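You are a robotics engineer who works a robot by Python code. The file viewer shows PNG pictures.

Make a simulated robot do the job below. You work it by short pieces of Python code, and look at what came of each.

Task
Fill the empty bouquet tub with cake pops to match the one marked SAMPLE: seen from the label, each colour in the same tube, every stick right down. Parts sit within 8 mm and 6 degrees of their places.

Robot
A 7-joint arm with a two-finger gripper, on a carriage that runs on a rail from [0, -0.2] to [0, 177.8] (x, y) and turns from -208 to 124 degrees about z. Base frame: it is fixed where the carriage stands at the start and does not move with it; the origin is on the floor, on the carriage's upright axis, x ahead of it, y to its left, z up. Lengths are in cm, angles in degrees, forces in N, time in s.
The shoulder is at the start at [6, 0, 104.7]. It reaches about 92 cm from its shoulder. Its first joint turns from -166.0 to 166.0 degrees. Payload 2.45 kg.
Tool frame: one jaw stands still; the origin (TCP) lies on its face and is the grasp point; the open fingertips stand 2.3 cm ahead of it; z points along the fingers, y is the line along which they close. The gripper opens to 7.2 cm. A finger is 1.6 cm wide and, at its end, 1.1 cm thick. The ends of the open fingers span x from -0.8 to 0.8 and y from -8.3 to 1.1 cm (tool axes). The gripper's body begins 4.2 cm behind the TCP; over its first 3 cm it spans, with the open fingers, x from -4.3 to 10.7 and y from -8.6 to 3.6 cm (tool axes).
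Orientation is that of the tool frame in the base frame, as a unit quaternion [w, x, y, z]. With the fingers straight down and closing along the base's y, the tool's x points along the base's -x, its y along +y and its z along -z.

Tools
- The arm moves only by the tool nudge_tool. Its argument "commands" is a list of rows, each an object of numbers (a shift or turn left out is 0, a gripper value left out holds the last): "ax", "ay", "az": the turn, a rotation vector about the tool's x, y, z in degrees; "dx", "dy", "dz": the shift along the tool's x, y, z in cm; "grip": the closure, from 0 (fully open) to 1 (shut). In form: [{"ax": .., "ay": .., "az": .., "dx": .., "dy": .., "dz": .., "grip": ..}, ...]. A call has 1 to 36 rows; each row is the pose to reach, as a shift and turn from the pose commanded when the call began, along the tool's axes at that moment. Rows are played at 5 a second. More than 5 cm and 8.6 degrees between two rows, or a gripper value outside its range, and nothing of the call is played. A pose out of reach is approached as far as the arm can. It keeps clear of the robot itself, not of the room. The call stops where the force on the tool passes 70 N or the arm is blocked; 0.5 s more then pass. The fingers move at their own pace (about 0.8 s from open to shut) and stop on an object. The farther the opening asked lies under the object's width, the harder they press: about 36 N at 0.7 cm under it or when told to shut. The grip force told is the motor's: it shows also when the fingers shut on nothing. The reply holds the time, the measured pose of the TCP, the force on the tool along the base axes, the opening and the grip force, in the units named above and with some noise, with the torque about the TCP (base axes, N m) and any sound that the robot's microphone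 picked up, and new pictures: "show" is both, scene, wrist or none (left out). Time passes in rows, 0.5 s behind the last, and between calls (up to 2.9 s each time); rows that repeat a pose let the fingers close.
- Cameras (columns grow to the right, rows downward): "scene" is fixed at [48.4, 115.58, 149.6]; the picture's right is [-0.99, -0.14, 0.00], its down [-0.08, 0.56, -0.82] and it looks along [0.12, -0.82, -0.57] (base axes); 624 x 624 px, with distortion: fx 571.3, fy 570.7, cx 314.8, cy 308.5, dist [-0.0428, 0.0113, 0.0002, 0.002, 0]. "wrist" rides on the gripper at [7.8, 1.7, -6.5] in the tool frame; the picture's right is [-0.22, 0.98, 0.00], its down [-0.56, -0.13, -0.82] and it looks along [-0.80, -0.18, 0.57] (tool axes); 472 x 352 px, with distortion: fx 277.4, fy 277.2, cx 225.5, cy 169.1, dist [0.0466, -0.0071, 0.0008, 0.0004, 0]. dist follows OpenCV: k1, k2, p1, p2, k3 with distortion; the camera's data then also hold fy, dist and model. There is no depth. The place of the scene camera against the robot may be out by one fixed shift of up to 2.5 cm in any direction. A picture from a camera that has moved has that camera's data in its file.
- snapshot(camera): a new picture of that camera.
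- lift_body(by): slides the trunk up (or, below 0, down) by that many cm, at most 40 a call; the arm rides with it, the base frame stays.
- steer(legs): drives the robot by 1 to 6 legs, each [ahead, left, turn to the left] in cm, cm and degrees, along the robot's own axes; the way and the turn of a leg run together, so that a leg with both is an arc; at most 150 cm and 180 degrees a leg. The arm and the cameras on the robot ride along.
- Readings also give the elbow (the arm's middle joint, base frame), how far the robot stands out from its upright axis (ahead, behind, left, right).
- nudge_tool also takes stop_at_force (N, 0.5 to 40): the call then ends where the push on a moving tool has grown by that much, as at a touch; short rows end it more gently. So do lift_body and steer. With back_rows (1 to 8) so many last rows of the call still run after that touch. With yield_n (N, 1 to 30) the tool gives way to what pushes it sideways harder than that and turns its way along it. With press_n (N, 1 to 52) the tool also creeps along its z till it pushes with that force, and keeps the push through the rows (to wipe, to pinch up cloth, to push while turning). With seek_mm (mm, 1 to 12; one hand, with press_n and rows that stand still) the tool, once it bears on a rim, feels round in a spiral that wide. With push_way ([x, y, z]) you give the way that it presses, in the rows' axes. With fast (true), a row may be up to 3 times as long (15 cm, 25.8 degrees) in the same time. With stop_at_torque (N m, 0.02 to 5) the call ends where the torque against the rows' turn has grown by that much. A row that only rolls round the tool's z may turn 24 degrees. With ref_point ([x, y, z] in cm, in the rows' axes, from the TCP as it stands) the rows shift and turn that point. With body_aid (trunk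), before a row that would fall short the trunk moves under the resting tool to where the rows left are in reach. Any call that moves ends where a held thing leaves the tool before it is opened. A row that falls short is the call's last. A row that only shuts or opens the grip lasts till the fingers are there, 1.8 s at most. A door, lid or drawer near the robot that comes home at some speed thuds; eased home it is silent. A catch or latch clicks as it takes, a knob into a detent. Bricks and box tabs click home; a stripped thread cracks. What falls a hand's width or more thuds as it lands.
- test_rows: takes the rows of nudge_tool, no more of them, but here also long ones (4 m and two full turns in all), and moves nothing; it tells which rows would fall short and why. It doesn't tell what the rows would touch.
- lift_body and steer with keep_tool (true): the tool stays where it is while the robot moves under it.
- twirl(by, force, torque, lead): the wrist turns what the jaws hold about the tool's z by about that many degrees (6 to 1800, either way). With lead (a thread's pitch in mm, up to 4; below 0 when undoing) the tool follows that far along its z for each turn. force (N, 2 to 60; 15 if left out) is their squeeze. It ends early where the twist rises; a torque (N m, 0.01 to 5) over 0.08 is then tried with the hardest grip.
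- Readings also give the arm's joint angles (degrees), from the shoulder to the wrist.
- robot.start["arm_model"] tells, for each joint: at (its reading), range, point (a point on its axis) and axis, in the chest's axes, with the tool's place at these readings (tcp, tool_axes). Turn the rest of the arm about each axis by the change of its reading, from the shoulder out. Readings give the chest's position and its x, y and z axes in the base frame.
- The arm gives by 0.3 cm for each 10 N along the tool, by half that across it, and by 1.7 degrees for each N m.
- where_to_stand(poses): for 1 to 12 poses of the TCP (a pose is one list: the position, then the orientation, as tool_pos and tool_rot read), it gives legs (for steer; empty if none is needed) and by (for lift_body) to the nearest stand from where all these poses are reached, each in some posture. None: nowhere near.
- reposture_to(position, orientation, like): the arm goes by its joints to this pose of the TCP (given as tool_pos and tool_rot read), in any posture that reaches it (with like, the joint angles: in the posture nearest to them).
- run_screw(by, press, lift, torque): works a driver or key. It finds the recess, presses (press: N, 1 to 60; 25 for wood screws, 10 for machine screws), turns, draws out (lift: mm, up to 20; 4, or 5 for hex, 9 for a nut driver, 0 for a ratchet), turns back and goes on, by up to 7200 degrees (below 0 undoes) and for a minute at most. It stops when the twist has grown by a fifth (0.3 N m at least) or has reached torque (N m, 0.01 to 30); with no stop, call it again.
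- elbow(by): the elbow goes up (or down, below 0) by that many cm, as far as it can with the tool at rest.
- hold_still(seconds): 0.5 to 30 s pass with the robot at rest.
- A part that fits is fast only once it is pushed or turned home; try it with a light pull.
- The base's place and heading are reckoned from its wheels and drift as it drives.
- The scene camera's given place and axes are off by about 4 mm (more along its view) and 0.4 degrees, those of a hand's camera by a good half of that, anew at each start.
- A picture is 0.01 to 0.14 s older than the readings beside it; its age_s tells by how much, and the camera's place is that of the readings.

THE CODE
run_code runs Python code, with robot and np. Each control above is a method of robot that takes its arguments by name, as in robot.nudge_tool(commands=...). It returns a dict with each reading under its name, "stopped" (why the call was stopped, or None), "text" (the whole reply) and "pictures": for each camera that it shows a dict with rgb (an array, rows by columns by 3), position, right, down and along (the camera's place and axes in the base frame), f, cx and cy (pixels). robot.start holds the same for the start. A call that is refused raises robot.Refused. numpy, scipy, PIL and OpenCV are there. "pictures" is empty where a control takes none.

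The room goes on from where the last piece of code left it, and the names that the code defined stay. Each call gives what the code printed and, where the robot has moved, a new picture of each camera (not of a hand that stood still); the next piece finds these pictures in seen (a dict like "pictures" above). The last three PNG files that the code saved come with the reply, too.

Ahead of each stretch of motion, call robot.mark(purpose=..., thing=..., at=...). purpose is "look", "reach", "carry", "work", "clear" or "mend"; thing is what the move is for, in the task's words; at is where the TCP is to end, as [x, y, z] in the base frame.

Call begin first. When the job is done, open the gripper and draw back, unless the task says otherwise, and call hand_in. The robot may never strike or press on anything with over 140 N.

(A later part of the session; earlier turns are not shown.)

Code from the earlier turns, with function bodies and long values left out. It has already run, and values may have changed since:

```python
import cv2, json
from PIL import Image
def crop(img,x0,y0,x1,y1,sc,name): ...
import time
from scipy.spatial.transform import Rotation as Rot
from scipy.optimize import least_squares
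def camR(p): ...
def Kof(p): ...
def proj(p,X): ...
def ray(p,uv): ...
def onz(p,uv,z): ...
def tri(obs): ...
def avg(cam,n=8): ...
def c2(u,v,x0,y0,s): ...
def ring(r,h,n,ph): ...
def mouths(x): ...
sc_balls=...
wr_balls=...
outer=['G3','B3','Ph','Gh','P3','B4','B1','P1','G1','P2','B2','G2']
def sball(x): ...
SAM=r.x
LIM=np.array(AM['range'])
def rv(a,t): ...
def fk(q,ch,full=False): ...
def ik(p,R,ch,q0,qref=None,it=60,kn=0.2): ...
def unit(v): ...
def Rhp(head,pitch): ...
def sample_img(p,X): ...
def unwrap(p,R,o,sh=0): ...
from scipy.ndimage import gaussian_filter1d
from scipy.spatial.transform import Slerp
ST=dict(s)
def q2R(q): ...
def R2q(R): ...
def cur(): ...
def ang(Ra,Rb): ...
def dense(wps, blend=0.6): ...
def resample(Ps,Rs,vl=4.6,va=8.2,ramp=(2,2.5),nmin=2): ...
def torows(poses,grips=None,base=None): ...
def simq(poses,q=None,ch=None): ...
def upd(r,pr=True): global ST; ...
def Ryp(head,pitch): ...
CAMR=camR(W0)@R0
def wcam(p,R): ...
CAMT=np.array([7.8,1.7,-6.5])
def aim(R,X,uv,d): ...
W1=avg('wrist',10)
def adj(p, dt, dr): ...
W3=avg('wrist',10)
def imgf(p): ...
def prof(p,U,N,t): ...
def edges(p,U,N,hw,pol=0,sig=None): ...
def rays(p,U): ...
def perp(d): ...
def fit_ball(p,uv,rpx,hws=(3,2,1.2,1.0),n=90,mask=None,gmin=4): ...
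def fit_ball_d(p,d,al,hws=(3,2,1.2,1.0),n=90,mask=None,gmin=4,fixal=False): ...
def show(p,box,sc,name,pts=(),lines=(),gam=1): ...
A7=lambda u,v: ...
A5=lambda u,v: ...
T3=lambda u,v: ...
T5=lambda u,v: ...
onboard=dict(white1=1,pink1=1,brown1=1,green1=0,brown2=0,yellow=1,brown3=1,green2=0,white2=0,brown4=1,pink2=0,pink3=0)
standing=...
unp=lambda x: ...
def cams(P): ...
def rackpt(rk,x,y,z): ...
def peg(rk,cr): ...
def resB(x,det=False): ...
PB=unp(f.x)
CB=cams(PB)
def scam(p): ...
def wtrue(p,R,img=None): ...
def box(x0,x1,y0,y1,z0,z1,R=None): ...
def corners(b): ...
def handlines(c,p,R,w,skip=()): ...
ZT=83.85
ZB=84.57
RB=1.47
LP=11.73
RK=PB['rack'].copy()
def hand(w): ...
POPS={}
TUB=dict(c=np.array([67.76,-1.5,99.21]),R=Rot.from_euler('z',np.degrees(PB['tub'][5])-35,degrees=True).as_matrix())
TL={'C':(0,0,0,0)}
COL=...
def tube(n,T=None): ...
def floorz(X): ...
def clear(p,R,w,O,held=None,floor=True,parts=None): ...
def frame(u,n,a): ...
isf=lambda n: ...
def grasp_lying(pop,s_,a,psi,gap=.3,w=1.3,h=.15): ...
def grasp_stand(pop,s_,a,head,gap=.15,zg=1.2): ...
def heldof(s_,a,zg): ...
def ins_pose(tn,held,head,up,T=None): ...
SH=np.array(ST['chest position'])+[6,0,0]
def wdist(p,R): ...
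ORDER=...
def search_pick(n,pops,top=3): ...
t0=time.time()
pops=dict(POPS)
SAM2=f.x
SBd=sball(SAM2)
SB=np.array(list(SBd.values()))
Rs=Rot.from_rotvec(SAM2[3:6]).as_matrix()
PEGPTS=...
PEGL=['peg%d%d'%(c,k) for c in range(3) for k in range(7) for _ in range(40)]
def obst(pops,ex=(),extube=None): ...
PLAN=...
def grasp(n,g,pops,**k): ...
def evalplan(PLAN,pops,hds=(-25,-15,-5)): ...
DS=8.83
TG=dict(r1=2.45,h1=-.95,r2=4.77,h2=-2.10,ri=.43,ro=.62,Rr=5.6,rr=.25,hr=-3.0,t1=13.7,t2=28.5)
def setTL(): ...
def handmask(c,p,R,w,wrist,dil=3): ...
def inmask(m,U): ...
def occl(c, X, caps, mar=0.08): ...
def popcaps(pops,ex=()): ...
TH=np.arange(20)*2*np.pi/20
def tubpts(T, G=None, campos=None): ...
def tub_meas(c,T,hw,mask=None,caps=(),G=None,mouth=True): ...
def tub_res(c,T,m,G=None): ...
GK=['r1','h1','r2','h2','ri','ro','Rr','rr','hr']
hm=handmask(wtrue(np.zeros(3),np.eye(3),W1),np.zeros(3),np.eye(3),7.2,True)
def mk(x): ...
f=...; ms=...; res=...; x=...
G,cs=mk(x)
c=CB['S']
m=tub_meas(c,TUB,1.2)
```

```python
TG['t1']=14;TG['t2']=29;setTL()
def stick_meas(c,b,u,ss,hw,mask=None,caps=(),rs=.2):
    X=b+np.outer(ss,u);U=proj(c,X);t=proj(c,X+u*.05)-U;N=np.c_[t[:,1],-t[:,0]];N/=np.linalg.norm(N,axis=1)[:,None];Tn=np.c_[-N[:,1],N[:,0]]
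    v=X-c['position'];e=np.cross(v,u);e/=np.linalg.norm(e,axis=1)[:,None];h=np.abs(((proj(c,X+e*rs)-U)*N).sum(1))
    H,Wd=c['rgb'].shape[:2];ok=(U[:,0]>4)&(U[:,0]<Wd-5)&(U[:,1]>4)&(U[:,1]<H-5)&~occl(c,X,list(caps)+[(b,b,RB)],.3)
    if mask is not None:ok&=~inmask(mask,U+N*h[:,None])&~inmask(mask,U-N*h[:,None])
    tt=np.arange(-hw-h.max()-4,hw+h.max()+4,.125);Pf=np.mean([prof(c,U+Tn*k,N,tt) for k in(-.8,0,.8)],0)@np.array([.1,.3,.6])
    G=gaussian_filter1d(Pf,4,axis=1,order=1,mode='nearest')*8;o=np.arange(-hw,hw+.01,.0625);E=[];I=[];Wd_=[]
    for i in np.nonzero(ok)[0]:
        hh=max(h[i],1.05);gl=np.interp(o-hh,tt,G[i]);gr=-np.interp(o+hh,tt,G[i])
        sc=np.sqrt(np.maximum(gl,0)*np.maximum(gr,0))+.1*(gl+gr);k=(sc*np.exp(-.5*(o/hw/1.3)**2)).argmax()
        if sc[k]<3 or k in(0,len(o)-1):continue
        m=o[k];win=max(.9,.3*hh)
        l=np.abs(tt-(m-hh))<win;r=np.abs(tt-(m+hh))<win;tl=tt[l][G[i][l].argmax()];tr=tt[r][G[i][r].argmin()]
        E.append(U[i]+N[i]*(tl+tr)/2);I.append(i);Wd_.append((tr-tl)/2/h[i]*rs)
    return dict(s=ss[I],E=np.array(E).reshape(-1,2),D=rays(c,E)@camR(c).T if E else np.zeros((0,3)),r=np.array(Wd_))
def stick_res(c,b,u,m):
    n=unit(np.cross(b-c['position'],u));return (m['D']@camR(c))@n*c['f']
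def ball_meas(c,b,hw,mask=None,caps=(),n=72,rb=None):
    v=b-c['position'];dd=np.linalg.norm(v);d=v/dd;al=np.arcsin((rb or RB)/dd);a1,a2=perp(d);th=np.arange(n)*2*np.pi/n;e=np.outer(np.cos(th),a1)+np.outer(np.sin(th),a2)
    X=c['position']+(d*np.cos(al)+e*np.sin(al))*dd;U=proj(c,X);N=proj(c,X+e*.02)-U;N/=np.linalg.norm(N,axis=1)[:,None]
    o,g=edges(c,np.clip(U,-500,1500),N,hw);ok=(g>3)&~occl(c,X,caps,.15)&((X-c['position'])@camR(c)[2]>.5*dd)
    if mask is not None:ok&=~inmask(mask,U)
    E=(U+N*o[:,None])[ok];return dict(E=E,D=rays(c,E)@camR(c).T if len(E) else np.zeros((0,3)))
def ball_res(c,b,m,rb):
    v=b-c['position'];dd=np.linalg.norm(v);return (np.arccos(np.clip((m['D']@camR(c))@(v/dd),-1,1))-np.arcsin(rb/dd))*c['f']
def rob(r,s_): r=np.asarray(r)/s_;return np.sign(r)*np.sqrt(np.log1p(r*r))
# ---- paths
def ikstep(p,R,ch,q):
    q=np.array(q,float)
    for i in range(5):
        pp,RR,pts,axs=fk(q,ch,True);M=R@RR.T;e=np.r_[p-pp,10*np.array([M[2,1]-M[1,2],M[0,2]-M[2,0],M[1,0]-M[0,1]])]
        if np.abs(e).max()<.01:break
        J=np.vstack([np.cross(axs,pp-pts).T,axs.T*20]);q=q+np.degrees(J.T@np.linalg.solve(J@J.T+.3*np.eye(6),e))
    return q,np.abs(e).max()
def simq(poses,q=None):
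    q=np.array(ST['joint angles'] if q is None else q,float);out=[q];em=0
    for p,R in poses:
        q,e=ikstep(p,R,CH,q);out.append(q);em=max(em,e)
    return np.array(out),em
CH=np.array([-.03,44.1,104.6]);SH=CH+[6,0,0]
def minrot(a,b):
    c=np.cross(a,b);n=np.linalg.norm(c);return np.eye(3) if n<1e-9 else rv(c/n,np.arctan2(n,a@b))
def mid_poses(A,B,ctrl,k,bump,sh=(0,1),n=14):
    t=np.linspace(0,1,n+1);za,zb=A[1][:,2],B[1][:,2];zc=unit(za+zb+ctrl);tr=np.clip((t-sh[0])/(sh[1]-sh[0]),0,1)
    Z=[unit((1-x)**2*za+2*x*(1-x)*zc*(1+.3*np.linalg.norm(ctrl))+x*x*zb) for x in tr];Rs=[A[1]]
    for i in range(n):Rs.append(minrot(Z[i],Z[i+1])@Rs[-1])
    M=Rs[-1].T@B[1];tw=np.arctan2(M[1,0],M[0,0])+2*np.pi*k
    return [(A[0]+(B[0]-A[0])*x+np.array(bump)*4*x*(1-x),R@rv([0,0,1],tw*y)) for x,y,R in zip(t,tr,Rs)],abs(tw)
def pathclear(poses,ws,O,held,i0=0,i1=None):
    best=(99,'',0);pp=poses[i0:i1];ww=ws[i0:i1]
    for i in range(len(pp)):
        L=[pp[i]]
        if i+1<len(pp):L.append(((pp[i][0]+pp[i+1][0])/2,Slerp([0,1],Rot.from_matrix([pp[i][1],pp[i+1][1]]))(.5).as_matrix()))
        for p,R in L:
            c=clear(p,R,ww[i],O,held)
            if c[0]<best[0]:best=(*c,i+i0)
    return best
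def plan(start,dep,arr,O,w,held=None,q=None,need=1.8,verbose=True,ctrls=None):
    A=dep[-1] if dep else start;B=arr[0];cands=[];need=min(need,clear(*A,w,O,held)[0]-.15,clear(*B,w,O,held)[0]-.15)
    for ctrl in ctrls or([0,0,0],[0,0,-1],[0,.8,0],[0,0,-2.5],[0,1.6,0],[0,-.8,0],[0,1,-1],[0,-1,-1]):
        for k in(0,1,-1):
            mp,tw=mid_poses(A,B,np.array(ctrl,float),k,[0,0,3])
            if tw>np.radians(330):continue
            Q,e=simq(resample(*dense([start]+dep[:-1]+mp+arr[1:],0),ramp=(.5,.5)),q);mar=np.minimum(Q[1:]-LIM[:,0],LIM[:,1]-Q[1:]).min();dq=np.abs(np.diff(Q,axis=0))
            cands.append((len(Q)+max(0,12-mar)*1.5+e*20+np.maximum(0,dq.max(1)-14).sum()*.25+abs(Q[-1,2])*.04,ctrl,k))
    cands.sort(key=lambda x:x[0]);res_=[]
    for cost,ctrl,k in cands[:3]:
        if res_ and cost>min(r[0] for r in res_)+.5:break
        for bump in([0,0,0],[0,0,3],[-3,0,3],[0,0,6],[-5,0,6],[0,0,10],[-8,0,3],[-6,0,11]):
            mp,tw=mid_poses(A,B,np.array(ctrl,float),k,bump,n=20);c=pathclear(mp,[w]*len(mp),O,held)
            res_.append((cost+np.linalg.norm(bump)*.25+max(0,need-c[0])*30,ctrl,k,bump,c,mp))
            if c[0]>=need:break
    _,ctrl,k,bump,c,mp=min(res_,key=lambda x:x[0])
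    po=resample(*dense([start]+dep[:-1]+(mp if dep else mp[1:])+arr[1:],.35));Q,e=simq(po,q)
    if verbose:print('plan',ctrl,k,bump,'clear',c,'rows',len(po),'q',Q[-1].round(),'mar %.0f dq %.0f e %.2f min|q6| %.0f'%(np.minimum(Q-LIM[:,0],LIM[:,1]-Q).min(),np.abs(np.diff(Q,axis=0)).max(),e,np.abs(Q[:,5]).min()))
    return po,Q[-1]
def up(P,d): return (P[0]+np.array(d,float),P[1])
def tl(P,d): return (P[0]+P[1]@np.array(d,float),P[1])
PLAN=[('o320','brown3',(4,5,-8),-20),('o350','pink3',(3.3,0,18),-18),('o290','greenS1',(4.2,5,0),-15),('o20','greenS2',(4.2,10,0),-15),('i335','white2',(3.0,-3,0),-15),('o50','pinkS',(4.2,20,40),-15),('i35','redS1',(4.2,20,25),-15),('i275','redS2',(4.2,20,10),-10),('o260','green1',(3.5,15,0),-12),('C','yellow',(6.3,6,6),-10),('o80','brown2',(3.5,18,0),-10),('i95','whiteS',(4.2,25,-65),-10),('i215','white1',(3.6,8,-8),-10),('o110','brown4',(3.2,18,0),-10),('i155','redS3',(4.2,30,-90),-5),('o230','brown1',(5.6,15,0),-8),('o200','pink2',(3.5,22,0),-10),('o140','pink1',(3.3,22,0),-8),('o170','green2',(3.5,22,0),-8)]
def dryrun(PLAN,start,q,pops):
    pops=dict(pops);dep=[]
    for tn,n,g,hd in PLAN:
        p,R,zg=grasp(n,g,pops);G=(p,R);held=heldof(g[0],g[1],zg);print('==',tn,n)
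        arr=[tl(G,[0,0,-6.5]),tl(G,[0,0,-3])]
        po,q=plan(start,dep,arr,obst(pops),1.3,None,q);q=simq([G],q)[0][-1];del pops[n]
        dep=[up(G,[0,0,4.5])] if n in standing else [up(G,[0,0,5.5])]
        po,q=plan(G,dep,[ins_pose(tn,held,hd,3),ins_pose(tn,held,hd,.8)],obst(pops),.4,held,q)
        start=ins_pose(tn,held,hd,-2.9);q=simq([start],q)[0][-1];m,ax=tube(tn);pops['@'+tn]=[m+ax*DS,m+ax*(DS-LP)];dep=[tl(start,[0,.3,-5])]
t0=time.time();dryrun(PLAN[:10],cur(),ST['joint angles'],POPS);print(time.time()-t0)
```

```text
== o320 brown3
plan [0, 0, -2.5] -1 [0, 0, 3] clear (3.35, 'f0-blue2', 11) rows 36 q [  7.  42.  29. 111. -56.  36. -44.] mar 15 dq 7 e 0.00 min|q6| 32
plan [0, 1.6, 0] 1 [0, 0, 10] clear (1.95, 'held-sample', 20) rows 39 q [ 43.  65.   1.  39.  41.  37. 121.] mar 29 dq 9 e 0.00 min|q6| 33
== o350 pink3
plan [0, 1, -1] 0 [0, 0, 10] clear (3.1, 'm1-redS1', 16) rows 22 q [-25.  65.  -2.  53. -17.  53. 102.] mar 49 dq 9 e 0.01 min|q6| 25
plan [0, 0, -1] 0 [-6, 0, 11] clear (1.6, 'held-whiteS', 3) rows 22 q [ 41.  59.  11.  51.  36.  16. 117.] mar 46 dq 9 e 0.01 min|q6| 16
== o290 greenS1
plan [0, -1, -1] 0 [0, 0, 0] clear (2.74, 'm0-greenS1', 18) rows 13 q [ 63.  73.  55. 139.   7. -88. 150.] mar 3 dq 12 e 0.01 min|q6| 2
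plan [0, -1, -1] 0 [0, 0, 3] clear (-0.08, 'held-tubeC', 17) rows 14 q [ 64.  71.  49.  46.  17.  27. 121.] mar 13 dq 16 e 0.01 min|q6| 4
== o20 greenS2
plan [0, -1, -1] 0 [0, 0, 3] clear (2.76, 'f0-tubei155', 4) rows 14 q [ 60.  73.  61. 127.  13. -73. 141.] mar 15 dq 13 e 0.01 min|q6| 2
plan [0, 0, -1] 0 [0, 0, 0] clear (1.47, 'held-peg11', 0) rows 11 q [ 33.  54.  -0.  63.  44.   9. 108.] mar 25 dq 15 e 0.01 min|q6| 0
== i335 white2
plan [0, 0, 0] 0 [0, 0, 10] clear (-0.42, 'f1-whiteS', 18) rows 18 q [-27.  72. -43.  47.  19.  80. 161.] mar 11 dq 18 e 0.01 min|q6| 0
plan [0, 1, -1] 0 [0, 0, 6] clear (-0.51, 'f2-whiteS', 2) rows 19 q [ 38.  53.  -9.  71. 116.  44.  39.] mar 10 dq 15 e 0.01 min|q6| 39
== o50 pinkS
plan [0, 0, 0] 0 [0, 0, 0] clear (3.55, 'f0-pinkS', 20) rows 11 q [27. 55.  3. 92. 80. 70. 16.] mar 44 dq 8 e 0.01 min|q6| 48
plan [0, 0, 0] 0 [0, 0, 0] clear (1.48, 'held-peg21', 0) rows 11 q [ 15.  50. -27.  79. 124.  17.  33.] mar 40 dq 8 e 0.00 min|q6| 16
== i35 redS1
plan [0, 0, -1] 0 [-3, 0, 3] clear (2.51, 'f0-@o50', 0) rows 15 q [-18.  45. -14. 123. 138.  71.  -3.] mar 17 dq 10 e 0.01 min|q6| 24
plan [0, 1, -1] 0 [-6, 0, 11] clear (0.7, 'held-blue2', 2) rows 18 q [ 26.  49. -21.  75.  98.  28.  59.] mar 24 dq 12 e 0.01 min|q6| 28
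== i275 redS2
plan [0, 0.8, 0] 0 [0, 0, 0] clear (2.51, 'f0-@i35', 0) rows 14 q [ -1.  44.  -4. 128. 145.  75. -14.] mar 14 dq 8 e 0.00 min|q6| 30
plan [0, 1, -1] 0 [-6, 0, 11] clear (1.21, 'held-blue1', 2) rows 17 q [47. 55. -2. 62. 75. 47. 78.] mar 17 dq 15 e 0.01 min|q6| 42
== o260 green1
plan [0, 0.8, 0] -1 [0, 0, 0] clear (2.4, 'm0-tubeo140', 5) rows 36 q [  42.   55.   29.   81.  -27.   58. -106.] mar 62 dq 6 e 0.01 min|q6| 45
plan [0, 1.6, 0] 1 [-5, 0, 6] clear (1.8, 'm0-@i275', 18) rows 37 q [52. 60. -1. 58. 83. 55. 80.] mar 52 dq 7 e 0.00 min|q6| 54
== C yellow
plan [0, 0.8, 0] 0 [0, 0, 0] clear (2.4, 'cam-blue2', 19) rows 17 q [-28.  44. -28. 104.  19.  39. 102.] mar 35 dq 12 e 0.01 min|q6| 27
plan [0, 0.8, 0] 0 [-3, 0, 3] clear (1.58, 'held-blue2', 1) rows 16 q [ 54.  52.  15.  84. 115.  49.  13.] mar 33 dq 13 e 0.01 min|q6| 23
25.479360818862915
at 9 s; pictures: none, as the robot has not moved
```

```python
def gr(w): return 1-w/7.2
def pmean(L,wt=None):
    wt=np.ones(len(L)) if wt is None else np.array(wt,float)
    return np.average([p for p,R in L],0,wt),Rot.from_matrix([R for p,R in L]).mean(wt).as_matrix()
def campose(W): Rt=camR(W).T@CAMR;return W['position']-Rt@CAMT,Rt
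def pdiff(A,B): return np.r_[A[0]-B[0],np.degrees(Rot.from_matrix(A[1]@B[1].T).as_rotvec())]
EST=pmean([cur(),campose(W3)]);HIST=[]
def go(po,grips=None,test=True,**kw):
    global EST
    out=None;base=EST;n=len(po);k=int(np.ceil(n/36));cuts=np.linspace(0,n,k+1).round().astype(int)
    for a,b in zip(cuts[:-1],cuts[1:]):
        rows=torows(po[a:b],None if grips is None else grips[a:b],base)
        if test:
            t=robot.test_rows(commands=rows)['text']
            if 'every row is in reach' not in t: raise RuntimeError(t)
        out=upd(robot.nudge_tool(commands=rows,**kw));base=po[b-1]
        if out['stopped']:break
    W=robot.snapshot(camera='wrist')['pictures']['wrist'];EST=pmean([cur(),campose(W)])
    if not out['stopped']:EST=pmean([EST,po[-1]],[2,1])
    print('  read-cmd',pdiff(cur(),po[-1]),'cam-cmd',pdiff(campose(W),po[-1]));HIST.append((po[-1],cur(),campose(W),ST))
    return out
def look(nw=6,ns=3):
    W=avg('wrist',nw);S=avg('scene',ns);W['est']=EST;W['st']=ST;S=scam(S);imgf(W);imgf(S);return W,S
_rs=resample
def resample(Ps,Rs,vl=4.6,va=8.3,ramp=(2,2.5),nmin=2):
    po=_rs(Ps,Rs,vl,va,ramp,nmin)
    if 36<len(po)<=39:
        p2=_rs(Ps,Rs,4.9,8.53,(1.5,2),nmin)
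        if len(p2)<=36:return p2
    return po
pops=dict(POPS);k=0;tn,n,g,hd=PLAN[k];p,R,zg=grasp(n,g,pops);G=(p,R)
PRE=tl(G,[1.0,0,-3.3]);print(clear(*PRE,1.3,obst(pops)))
po,q=plan(EST,[],[tl(G,[1.5,0,-7]),PRE],obst(pops),4,None,need=2.5)
ws=np.interp(np.arange(len(po)),[0,len(po)*.5],[7.2,1.3]);print(pathclear(po,ws,obst(pops),None),pathclear(po,[7.2]*len(po),obst(pops),None,0,20))
print(np.array([p for p,R in po])[::4].T)
robot.mark(purpose='reach',thing='brown cake pop',at=G[0].round(1).tolist())
go(po,[gr(w) for w in ws]);W,S=look()
c=wtrue(*EST,W);show(c,(0,0,472,352),3,'a.png',[proj(c,np.linspace(*pops[n],20))]);
```

```text
(1.34, 'm0-peg04')
plan [0, -1, -1] -1 [0, 0, 3] clear (3.49, 'f0-blue2', 11) rows 36 q [  6.  40.  26. 112. -51.  34. -48.] mar 15 dq 7 e 0.00 min|q6| 32
(1.34, 'm0-peg04', 35) (3.5, 'f0-blue2', 19)
[[ 70.53  68.67  66.72  64.75  62.78  60.81  58.83  56.86  54.9 ]
 [ 50.12  50.53  50.97  51.4   51.84  52.28  52.71  53.15  53.59]
 [106.39 106.15 105.58 104.66 103.39 101.77  99.8   97.49  94.84]]
t 16.9 p [54.69, 54.49, 90.26] F [0.5, -0.8, -0.4] w 1.31 0.0 q [5.8, 40.5, 25.7, 112.1, -52.1, 34.1, -46.8] ch [-0.03, 44.12, 104.51] stop None
["joints allow a turn about the tool's z of: [360.0, -130.0]"]
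  read-cmd [-0.14  0.36 -0.04 -0.24 -0.08  0.09] cam-cmd [-0.25  0.11 -0.11 -0.13 -0.24  0.35]
at 17 s; pictures: scene, wrist, a.png
```

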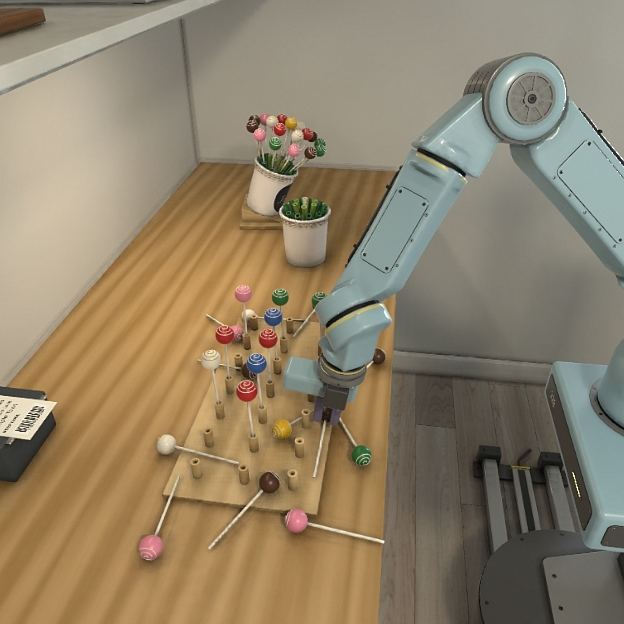

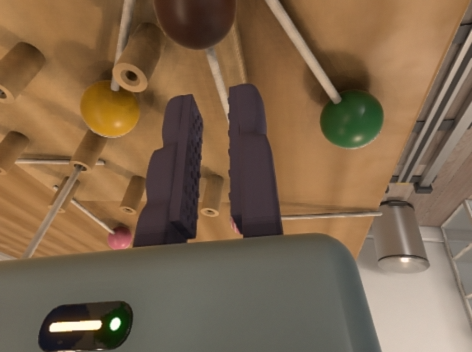

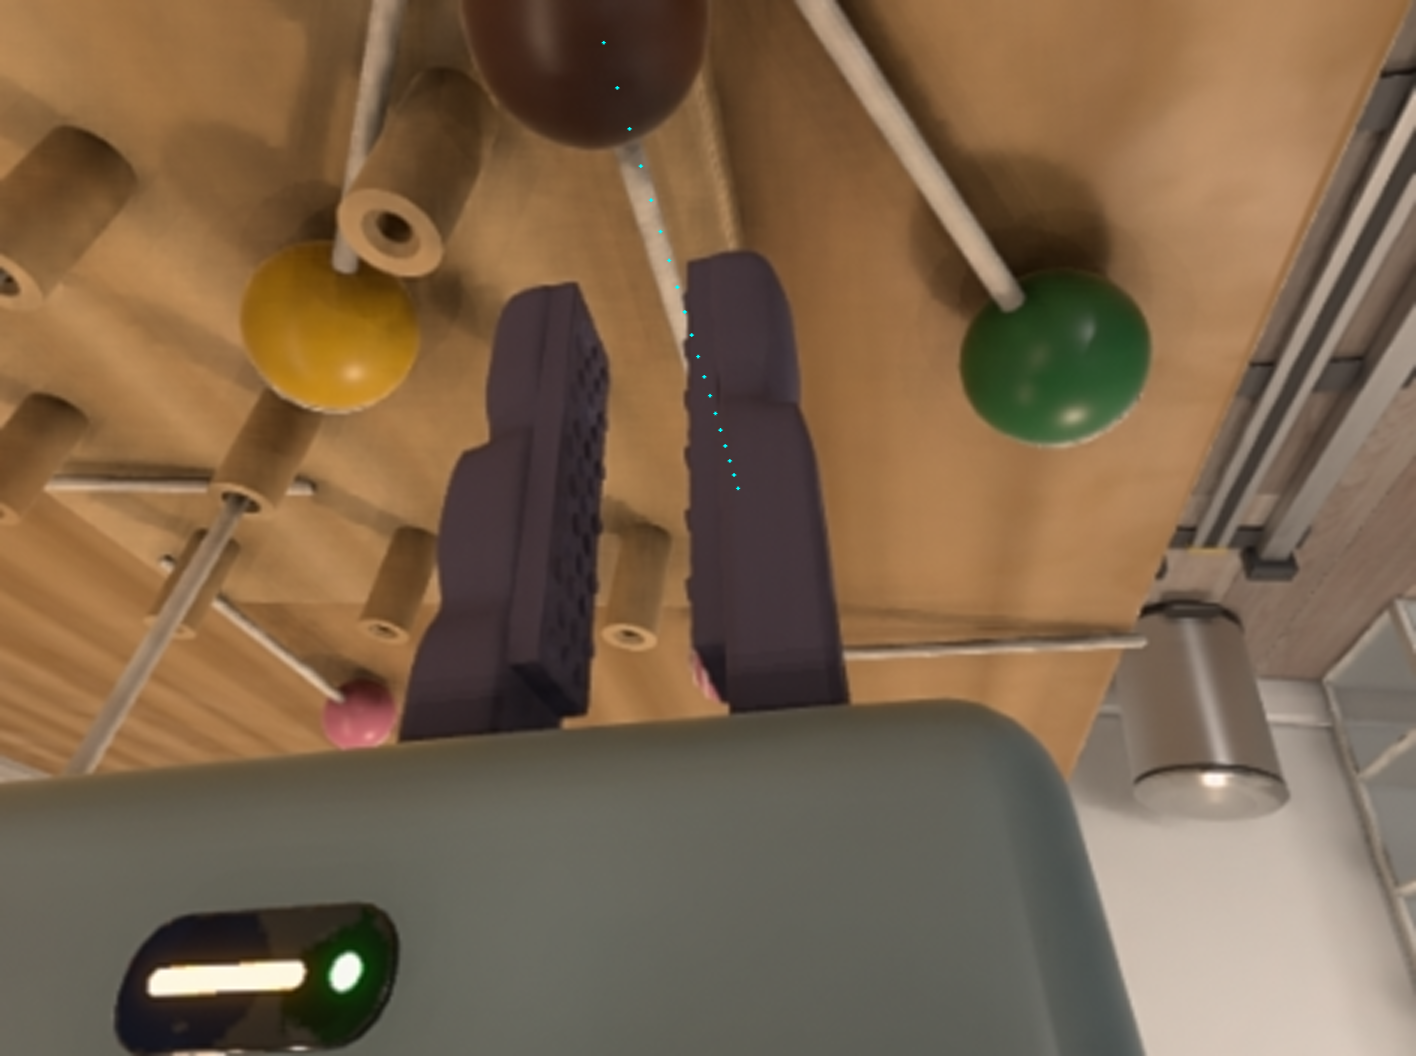

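```python
_hand=hand
def hand(w):
    B=_hand(w);B['m3']=box(-1.1,1.1,-w-1.8,-w,-4.2,-2.2);return B
isf=lambda n:n in('f0','f1','f2','m0','m1','m2','m3')
def pegcaps(): return [(np.r_[peg(RK,(c,k))[:2],ZB+.3],peg(RK,(c,k))-[0,0,.3],.72) for c in range(3) for k in range(7)]
def padj(P,x): return P[0]+x[:3],Rot.from_rotvec(np.radians(x[3:6])).as_matrix()@P[1]
def fit_pick(W,target,w,hws=(7,4,2,1.5),loose=1,draw=True):
    global EST
    P0=W['est'];c=wtrue(*P0,W);mask=handmask(wtrue(np.zeros(3),np.eye(3),W),np.zeros(3),np.eye(3),w,True,2);N=[]
    for n,(b,t) in pops.items():
        if n[0]=='@':continue
        X=np.linspace(b,t,12);U=proj(c,X);d=(X-c['position'])@camR(c)[2];v=(U[:,0]>0)&(U[:,0]<472)&(U[:,1]>0)&(U[:,1]<352)&(d>3)&(d<32)&~inmask(mask,U)
        if v.sum()>=2 or n==target:N.append(n)
    x=np.zeros(6+6*len(N))
    def mk(x): return wtrue(*padj(P0,x),W),{n:[pops[n][0]+x[6+6*i:9+6*i],pops[n][1]+x[9+6*i:12+6*i]] for i,n in enumerate(N)}
    sd=np.r_[[.15]*3,[.2]*3,np.concatenate([np.array([.12,.12,.03,.1,.1,.05] if n in standing else [.12,.12,.04,.25,.25,.15])*(np.array([loose,loose,1,loose,loose,1]) if n==target else 1) for n in N])]
    for hw in hws:
        c,Pp=mk(x);ms={};al=dict(pops);al.update(Pp)
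        for n,(b,t) in Pp.items():
            caps=popcaps(al,[n])+pegcaps();ms[n]=(ball_meas(c,b,hw,mask,caps+[(b,t,.22)]),stick_meas(c,b,unit(t-b),np.arange(1.7,11.3,.25),hw,mask,caps))
        def res(x):
            c,Pp=mk(x);r=[x/sd]
            for n,(b,t) in Pp.items():
                s_=max(.4,hw*.4);r+=[rob(ball_res(c,b,ms[n][0],RB),s_)*.6,rob(stick_res(c,b,unit(t-b),ms[n][1]),s_)*.6,[(np.linalg.norm(t-b)-LP)/.03]]
            return np.concatenate(r)
        x=least_squares(res,x,x_scale=sd).x
    c,Pp=mk(x);print('dpose',x[:6])
    for i,n in enumerate(N):
        b,t=Pp[n];rb_=ball_res(c,b,ms[n][0],RB);rs_=stick_res(c,b,unit(t-b),ms[n][1])
        if n==target or np.abs(x[6+6*i:12+6*i]).max()>.2:print(n,x[6+6*i:12+6*i],'n',len(rb_),len(rs_),'med',np.median(np.abs(rb_)).round(2) if len(rb_) else None,np.median(np.abs(rs_)).round(2) if len(rs_) else None,'r',np.median(ms[n][1]['r']).round(3) if len(rs_) else None)
    if draw:show(c,(0,0,472,270),2,'a.png',[np.vstack([m[k]['E'] for m in ms.values() for k in(0,1)]),proj(c,np.linspace(*Pp[target],20))])
    return padj(P0,x),Pp
E2,Pp=fit_pick(W,'brown3',1.3)
```

```text
dpose [-0.07 -0.07 -0.22  0.07  0.11 -0.01]
brown3 [-0.07  0.07 -0.01  0.02  0.07 -0.  ] n 37 8 med 0.18 0.06 r 0.185
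at 17 s; pictures: a.png
```

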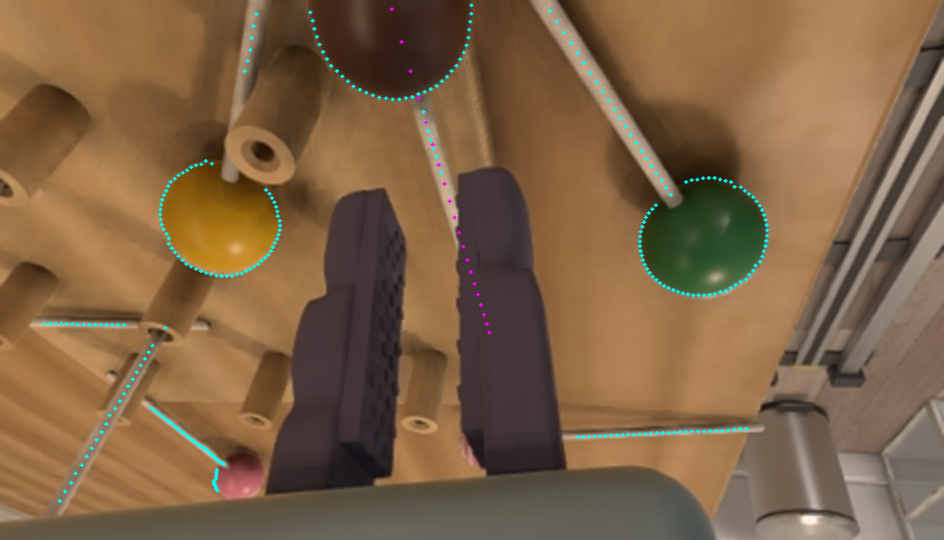

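```python
def line(A,B,vl=1.0,va=4,via=None,ramp=(1.5,2)): return _rs(*dense([A]+([via] if via else [])+[B],.15 if via else 0),vl,va,ramp)
def descend(n,g,E,gap=.2,w=1.3,h=.15,F=5,**k):
    global EST,G,ZG
    EST=E;p,R,ZG=grasp(n,g,pops,gap=gap,**({} if n in standing else dict(w=w,h=h)),**k);G=(p,R)
    d=R.T@(E[0]-p);via=tl(G,[d[0]*.3,0,d[2]*.62]);po=line(E,G,1.0,4,via)
    O=obst(pops,[n]);Ob=obst({n:pops[n]});print('zg %.2f'%ZG,'d',d,'others',min(clear(*P,w,O,floor=False) for P in po),'own',min(clear(*P,w,Ob,floor=False) for P in po))
    robot.mark(purpose='reach',thing=n.rstrip('0123456789S')+' cake pop',at=p.round(1).tolist())
    return go(po+[G],[None]*len(po)+[1.0],stop_at_force=F)
pops.update(Pp)
r=descend(n,g,E2);W,S=look()
c=wtrue(*EST,W);show(c,(0,0,472,270),3,'a.png',[proj(c,np.linspace(*pops[n],20))]);print(r['text'])
```

```text
zg 1.61 d [ 0.99  0.29 -2.95] others (1.0, 'm1-peg04') own (0.19, 'f0-brown3_s')
t 19.3 p [55.66, 55.19, 87.52] F [0.6, 0.4, -0.3] w 0.42 33.1 q [3.4, 44.2, 23.3, 110.3, -53.0, 31.5, -43.8] ch [-0.02, 44.11, 104.47] stop None
["joints allow a turn about the tool's z of: [330.0, -140.0]"]
  read-cmd [ 0.32  0.06  0.39  0.17 -0.01 -0.09] cam-cmd [ 0.26 -0.03  0.15  0.37 -0.15  0.19]
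clock: 19.3
tool_pos: [55.66, 55.19, 87.52]
tool_rot: [0.042, -0.698, 0.713, -0.056]
wrist_force: [0.6, 0.4, -0.3]
ft_torque: [0.0, 0.01, 0.01]
gripper_width: 0.42
finger_force: 33.1
joint angles: [3.4, 44.2, 23.3, 110.3, -53.0, 31.5, -43.8]
elbow: [36.6, 43.97, 131.23]
joints allow a turn about the tool's z of: [330.0, -140.0]
trunk travel left (down, up): [-52.9, 6.1]
robot x, y, heading: [-0.21, 44.19, -0.1]
stands out: [62.8, 22.8, 154.7, 65.4]
chest position: [-0.02, 44.11, 104.47]
chest axes: [[1.0, 0.0016, 0.0], [-0.0016, 1.0, 0.0], [0.0, 0.0, 1.0]]
at 19 s; pictures: scene, wrist, a.png
```

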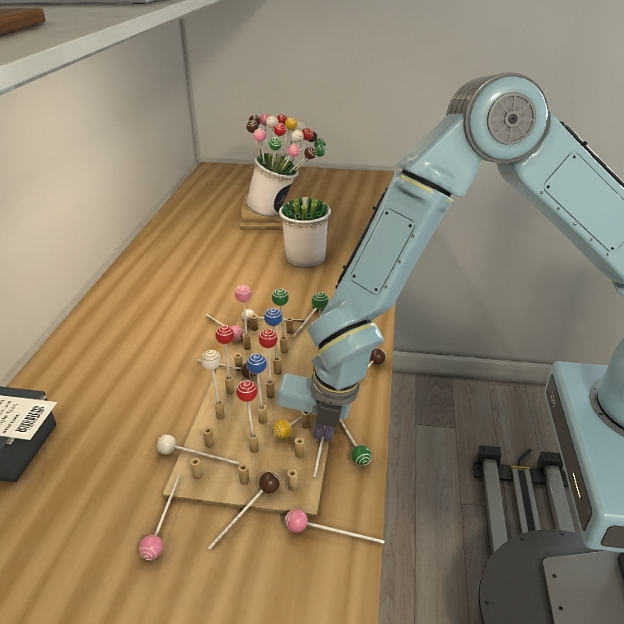

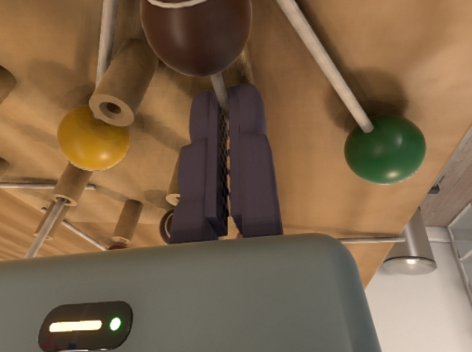

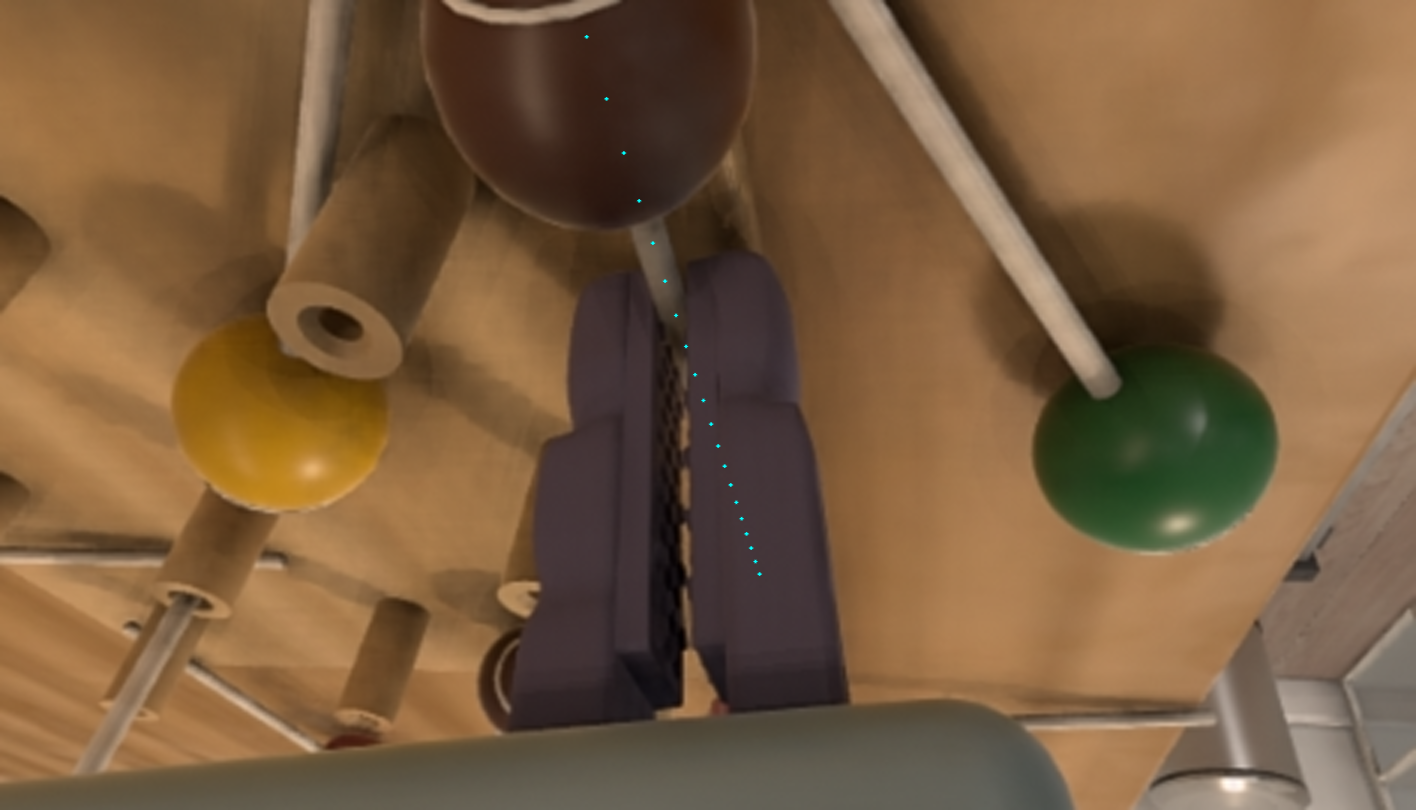

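```python
I3=(np.zeros(3),np.eye(3));YS=-.2
def hvec(h):
    a,b=np.radians(h[3:5]);u=np.array([-np.cos(a)*np.cos(b),np.sin(b),np.sin(a)*np.cos(b)]);return np.array(h[:3]),u
def hends(h): b,u=hvec(h);return b,b+u*LP
def tubadj(T,x): return dict(c=T['c']+[x[0],x[1],0],R=Rot.from_euler('z',x[2],degrees=True).as_matrix()@T['R'])
def fit_held(W,S,h0,tub=True,hsd=(.25,.08,.25,2.5,.4),tsd=(.03,.03,.2),psd=.15,hws=(6,3,2,1.3,1.2),draw=True):
    P0=W['est'];wm=handmask(wtrue(*I3,W),*I3,.42,True,2);wm0=handmask(wtrue(*I3,W),*I3,.42,True,0)
    x=np.zeros(16);sd=np.r_[[psd]*3,[.2]*3,hsd,tsd,.012,.05];oc=popcaps(pops)+[(b,b,RB+.05) for b in SB]
    def mk(x):
        P=padj(P0,x);h=h0+x[6:11];b,u=hvec(h);return P,h,P[0]+P[1]@b,P[1]@u,wtrue(*P,W),tubadj(TUB,x[11:14])
    for hw in hws:
        P,h,b,u,c,T=mk(x);m={}
        m['wb']=ball_meas(c,b,hw*1.5,wm,[(b,b+u*LP,.22)],n=120);m['ws']=stick_meas(c,b,u,np.arange(1.5,7,.1),hw,wm0)
        if tub:m['wt']=tub_meas(c,T,hw*.8,wm,oc+[(b,b,RB+.1),(b,b+u*LP,.22)])
        if S is not None:
            sm=handmask(S,*P,.42,False,1);hs=min(max(hw*.45,1),2.5)
            m['sb']=ball_meas(S,b,hs,sm,oc+[(b,b+u*LP,.22)],n=40)
            ss=np.arange(1.9,LP-.25,.22);Us=proj(S,b+np.outer(ss,u));near=np.zeros(len(ss),bool)
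            for n_,(bb,tt) in pops.items():
                if n_[0]=='@':near|=np.linalg.norm(Us[:,None]-proj(S,np.linspace(bb,bb+unit(tt-bb)*DS,60))[None],axis=2).min(1)<3.2
            m['ss']=stick_meas(S,b,u,ss[~near],hs,sm,oc) if (~near).any() else dict(E=np.zeros((0,2)),D=np.zeros((0,3)),s=np.zeros(0))
        def res(x,det=False):
            P,h,b,u,c,T=mk(x);r={'wb':ball_res(c,b,m['wb'],RB+x[14]),'ws':stick_res(c,b,u,m['ws'])}
            if tub:r['wt']=tub_res(c,T,m['wt'])
            if S is not None:r['sb']=ball_res(S,b,m['sb'],RB-.02+x[15]);r['ss']=stick_res(S,b,u,m['ss'])
            if det:return r
            wt=dict(wb=.5,ws=.4,wt=.4,sb=.6,ss=.8);sg=dict(wb=.5,ws=.5,wt=.35,sb=.3,ss=.2)
            return np.concatenate([x/sd]+[rob(v,sg[k]*max(1,hw*.7))*wt[k] for k,v in r.items()])
        f=least_squares(res,x,x_scale=sd);x=f.x
    P,h,b,u,c,T=mk(x);r=res(x,True)
    print('dpose',x[:6],'held',h,'dtub',x[11:14],'rb',(RB+x[14]).round(3),{k:(len(v),float(np.median(np.abs(v)).round(2)) if len(v) else None) for k,v in r.items()})
    def tipt(x):
        P,h,b,u,c,T=mk(x);return P[1].T@(b+u*LP-T['c'])
    J=np.array([(tipt(x+np.eye(16)[i]*1e-4)-tipt(x))/1e-4 for i in range(16)]).T;Cv=np.linalg.inv(f.jac.T@f.jac)
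    if draw:
        a=show(c,(40,0,440,270),2,None,[np.vstack([m[k]['E'] for k in m if k[0]=='w']),proj(c,[b+u*LP])])
        if S is not None:
            u0=proj(S,b+u*6.5)[0].astype(int);a2=show(S,(u0[0]-38,u0[1]-38,u0[0]+39,u0[1]+39),7,None,[np.vstack([m[k]['E'] for k in m if k[0]=='s']),proj(S,[b+u*LP,b])]);a=np.hstack([a,np.pad(a2,((0,1),(0,0),(0,0)))])
        Image.fromarray(a).save('a.png')
    return P,h,T
def h_from(pop,P):
    b=P[1].T@(pop[0]-P[0]);u=P[1].T@unit(pop[1]-pop[0]);return np.array([b[0],YS,b[2],np.degrees(np.arcsin(u[2])),0])
POP0=pops.pop(n);h0=h_from(POP0,G);print(h0)
P,H,_=fit_held(W,None,h0,tub=False,hsd=(.25,.15,.25,1,1.));print(hends(H))
held=hends(np.r_[H[:3],h0[3],0])
po,q=plan(EST,[up(EST,[0,0,6])],[ins_pose(tn,held,hd,3),ins_pose(tn,held,hd,.9)],obst(pops),.4,held)
print(pathclear(po,[.4]*len(po),obst(pops),held,2,-3));print(np.array([p for p,R in po])[::3].T)
```

```text
[ 3.98 -0.2   1.26  5.    0.  ]
dpose [ 0.  0.  0. -0.  0.  0.] held [ 3.9  -0.17  1.21  5.    0.  ] dtub [0. 0. 0.] rb 1.47 {'wb': (70, 0.19), 'ws': (0, None)}
(array([ 3.9 , -0.17,  1.21]), array([-7.78, -0.17,  2.23]))
plan [0, 1.6, 0] 1 [0, 0, 10] clear (1.95, 'held-sample', 20) rows 39 q [ 41.  65.  -3.  38.  44.  39. 120.] mar 29 dq 9 e 0.00 min|q6| 32
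(2.51, 'held-tubei335', 34)
[[ 55.53  56.58  58.12  59.69  61.27  62.88  64.48  66.09  67.68  69.26  70.81  72.33  73.8 ]
 [ 55.14  51.59  46.37  41.05  35.66  30.23  24.79  19.35  13.94   8.58   3.32  -1.83  -6.84]
 [ 88.89  96.21 100.04 103.37 106.18 108.41 110.04 111.08 111.52 111.37 110.66 109.43 107.69]]
at 19 s; pictures: a.png
```

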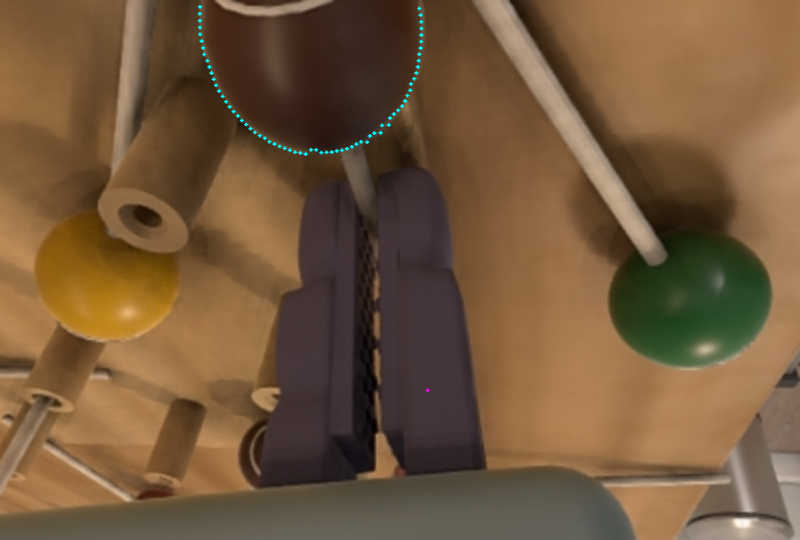

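```python
def resample(Ps,Rs,vl=4.6,va=8.3,ramp=(2,2.5),nmin=2):
    po=_rs(Ps,Rs,vl,va,ramp,nmin)
    while len(po)>36 and ramp[0]>1:
        va+=.2;po=_rs(Ps,Rs,vl,va,ramp,nmin)
    return po
def needfast(po,base): 
    L=[base]+list(po);return max(ang(a[1],b[1]) for a,b in zip(L[:-1],L[1:]))>8.55
def fly(po,grips=None): return go(po,grips,**(dict(fast=True) if needfast(po,EST) else {}))
H=np.r_[H[:3],h0[3],0];held=hends(H)
po,q=plan(EST,[up(EST,[0,0,6])],[ins_pose(tn,held,hd,2.6),ins_pose(tn,held,hd,1.0)],obst(pops),.4,held)
print(pathclear(po,[.4]*len(po),obst(pops),held,2,-2),needfast(po,EST))
robot.mark(purpose='carry',thing='brown cake pop',at=ins_pose(tn,held,hd,-2.9)[0].round(1).tolist())
fly(po);W,S=look()
P,H2,T2=fit_held(W,S,H,psd=.25,tsd=(.1,.1,.3))
```

```text
plan [0, 1.6, 0] 1 [0, 0, 10] clear (1.88, 'held-sample', 20) rows 36 q [ 41.  65.  -4.  38.  45.  39. 120.] mar 31 dq 9 e 0.00 min|q6| 32
(2.14, 'held-tubei335', 32) True
t 26.9 p [73.3, -7.2, 106.09] F [-0.5, 0.2, -0.7] w 0.42 33.5 q [41.1, 64.3, -4.8, 38.5, 46.0, 38.8, 119.1] ch [-0.08, 44.16, 104.56] stop None
["joints allow a turn about the tool's z of: [60.0, -330.0]"]
  read-cmd [-0.05 -0.01  0.5  -0.35 -0.19 -0.2 ] cam-cmd [-0.08 -0.12  0.26 -0.51 -0.11 -0.16]
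dpose [ 0.02 -0.11 -0.04 -0.01  0.02  0.01] held [ 3.87 -0.16  1.24  5.83 -0.01] dtub [0.03 0.02 0.02] rb 1.471 {'wb': (70, 0.11), 'ws': (0, None), 'wt': (28, 0.1), 'sb': (27, 0.09), 'ss': (31, 0.08)}
at 27 s; pictures: scene, wrist, a.png
```

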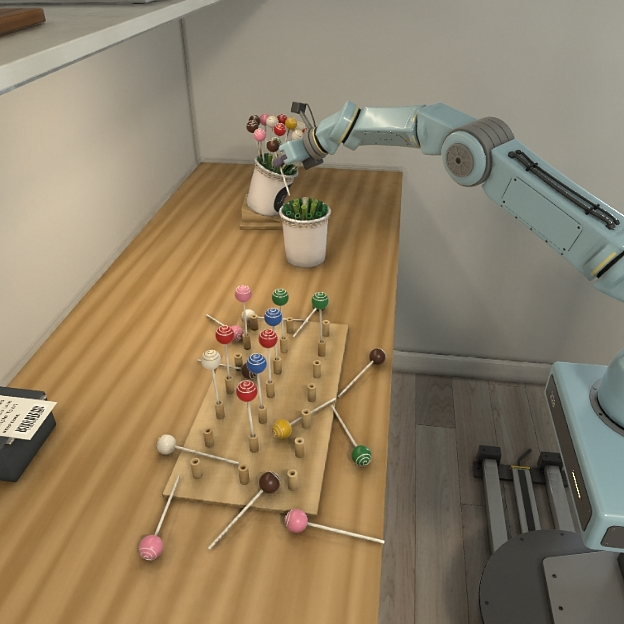

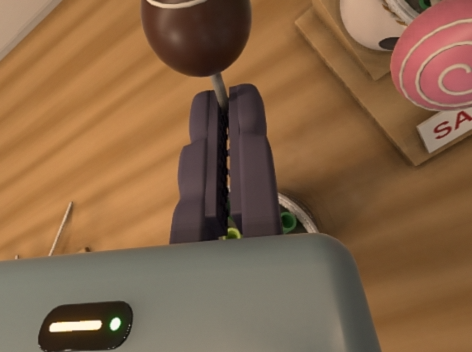

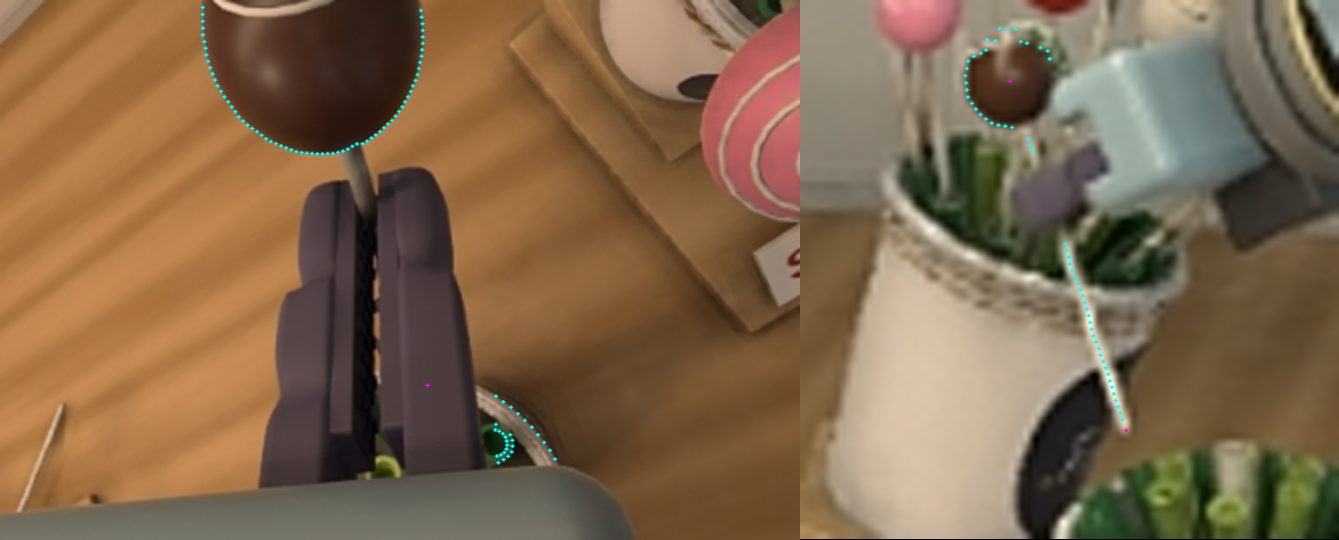

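```python
def tiprel(P,H,tn,T=None):
    b,t=hends(H);m,ax=tube(tn,T);X=P[0]+P[1]@t-m;u=P[1]@unit(t-b);d=X@ax
    return 'up %.2f side(tool) %s angle %.1f'%(d,P[1].T@(X-ax*d),np.degrees(np.arccos(-u@ax)))
def insert(P,H,tn,hd,ups,F=4):
    global EST
    EST=P;print(tiprel(P,H,tn));held=hends(H);po=[ins_pose(tn,held,hd,u_) for u_ in ups]
    print('clear',min(clear(*p_,.42,obst(pops)) for p_ in po[::3]+po[-1:]))
    robot.mark(purpose='work',thing=COL[tn]+' cake pop, stick down into its tube',at=ins_pose(tn,held,hd,-2.9)[0].round(1).tolist())
    return go(po,stop_at_force=F)
H=H2;TUB=T2
r=insert(P,H,tn,hd,[.9,.55,.25,0,-.25,-.5,-.85,-1.2,-1.55,-1.9,-2.15]+list(np.arange(-2.3,-3.6,-.13)));print(r['text'])
W,S=look();print(tiprel(EST,H,tn));P,H2,T2=fit_held(W,S,H,hsd=(.1,.05,.1,1,.3),tsd=(.1,.1,.4));print(tiprel(P,H2,tn,T2))
```

```text
up 1.19 side(tool) [0.01 0.18 0.12] angle 1.0
clear (2.07, 'motor-tubeC')
t 32.1 p [71.64, -5.56, 102.12] F [-0.2, 0.2, 0.7] w 0.42 33.7 q [43.8, 61.1, 3.1, 51.9, 52.6, 30.6, 108.4] ch [-0.07, 44.16, 104.56] stop stopped in row 22: the force on the tool changed by as much as was asked; the commanded pose now lies on the row's line, as far along as the tool got
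["joints allow a turn about the tool's z of: [70.0, -350.0]", "stopped in row 22: the force on the tool changed by as much as was asked; the commanded pose now lies on the row's line, as far along as the tool got"]
  read-cmd [ 0.01  0.16  0.46  0.02 -0.17  0.01] cam-cmd [ 0.05  0.    0.26 -0.07  0.01  0.29]
clock: 32.1
tool_pos: [71.64, -5.56, 102.12]
tool_rot: [0.001, 0.853, -0.196, 0.484]
wrist_force: [-0.2, 0.2, 0.7]
ft_torque: [-0.04, -0.01, -0.02]
gripper_width: 0.42
finger_force: 33.7
joint angles: [43.8, 61.1, 3.1, 51.9, 52.6, 30.6, 108.4]
elbow: [33.14, 18.43, 120.9]
joints allow a turn about the tool's z of: [70.0, -350.0]
trunk travel left (down, up): [-52.9, 6.1]
robot x, y, heading: [-0.21, 44.19, -0.1]
stands out: [74.3, 22.8, 154.7, 65.4]
chest position: [-0.07, 44.16, 104.56]
chest axes: [[1.0, 0.0016, 0.0], [-0.0016, 1.0, 0.0], [0.0, 0.0, 1.0]]
stopped in row 22: the force on the tool changed by as much as was asked; the commanded pose now lies on the row's line, as far along as the tool got
up -3.29 side(tool) [-0.01 -0.15 -0.15] angle 0.1
dpose [ 0.06 -0.12 -0.05 -0.    0.04  0.03] held [ 3.88 -0.15  1.22  5.48  0.01] dtub [0.05 0.06 0.06] rb 1.474 {'wb': (70, 0.09), 'ws': (0, None), 'wt': (52, 0.18), 'sb': (28, 0.19), 'ss': (28, 0.13)}
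up -3.28 side(tool) [-0.02  0.04 -0.17] angle 0.3
at 32 s; pictures: scene, wrist, a.png
```

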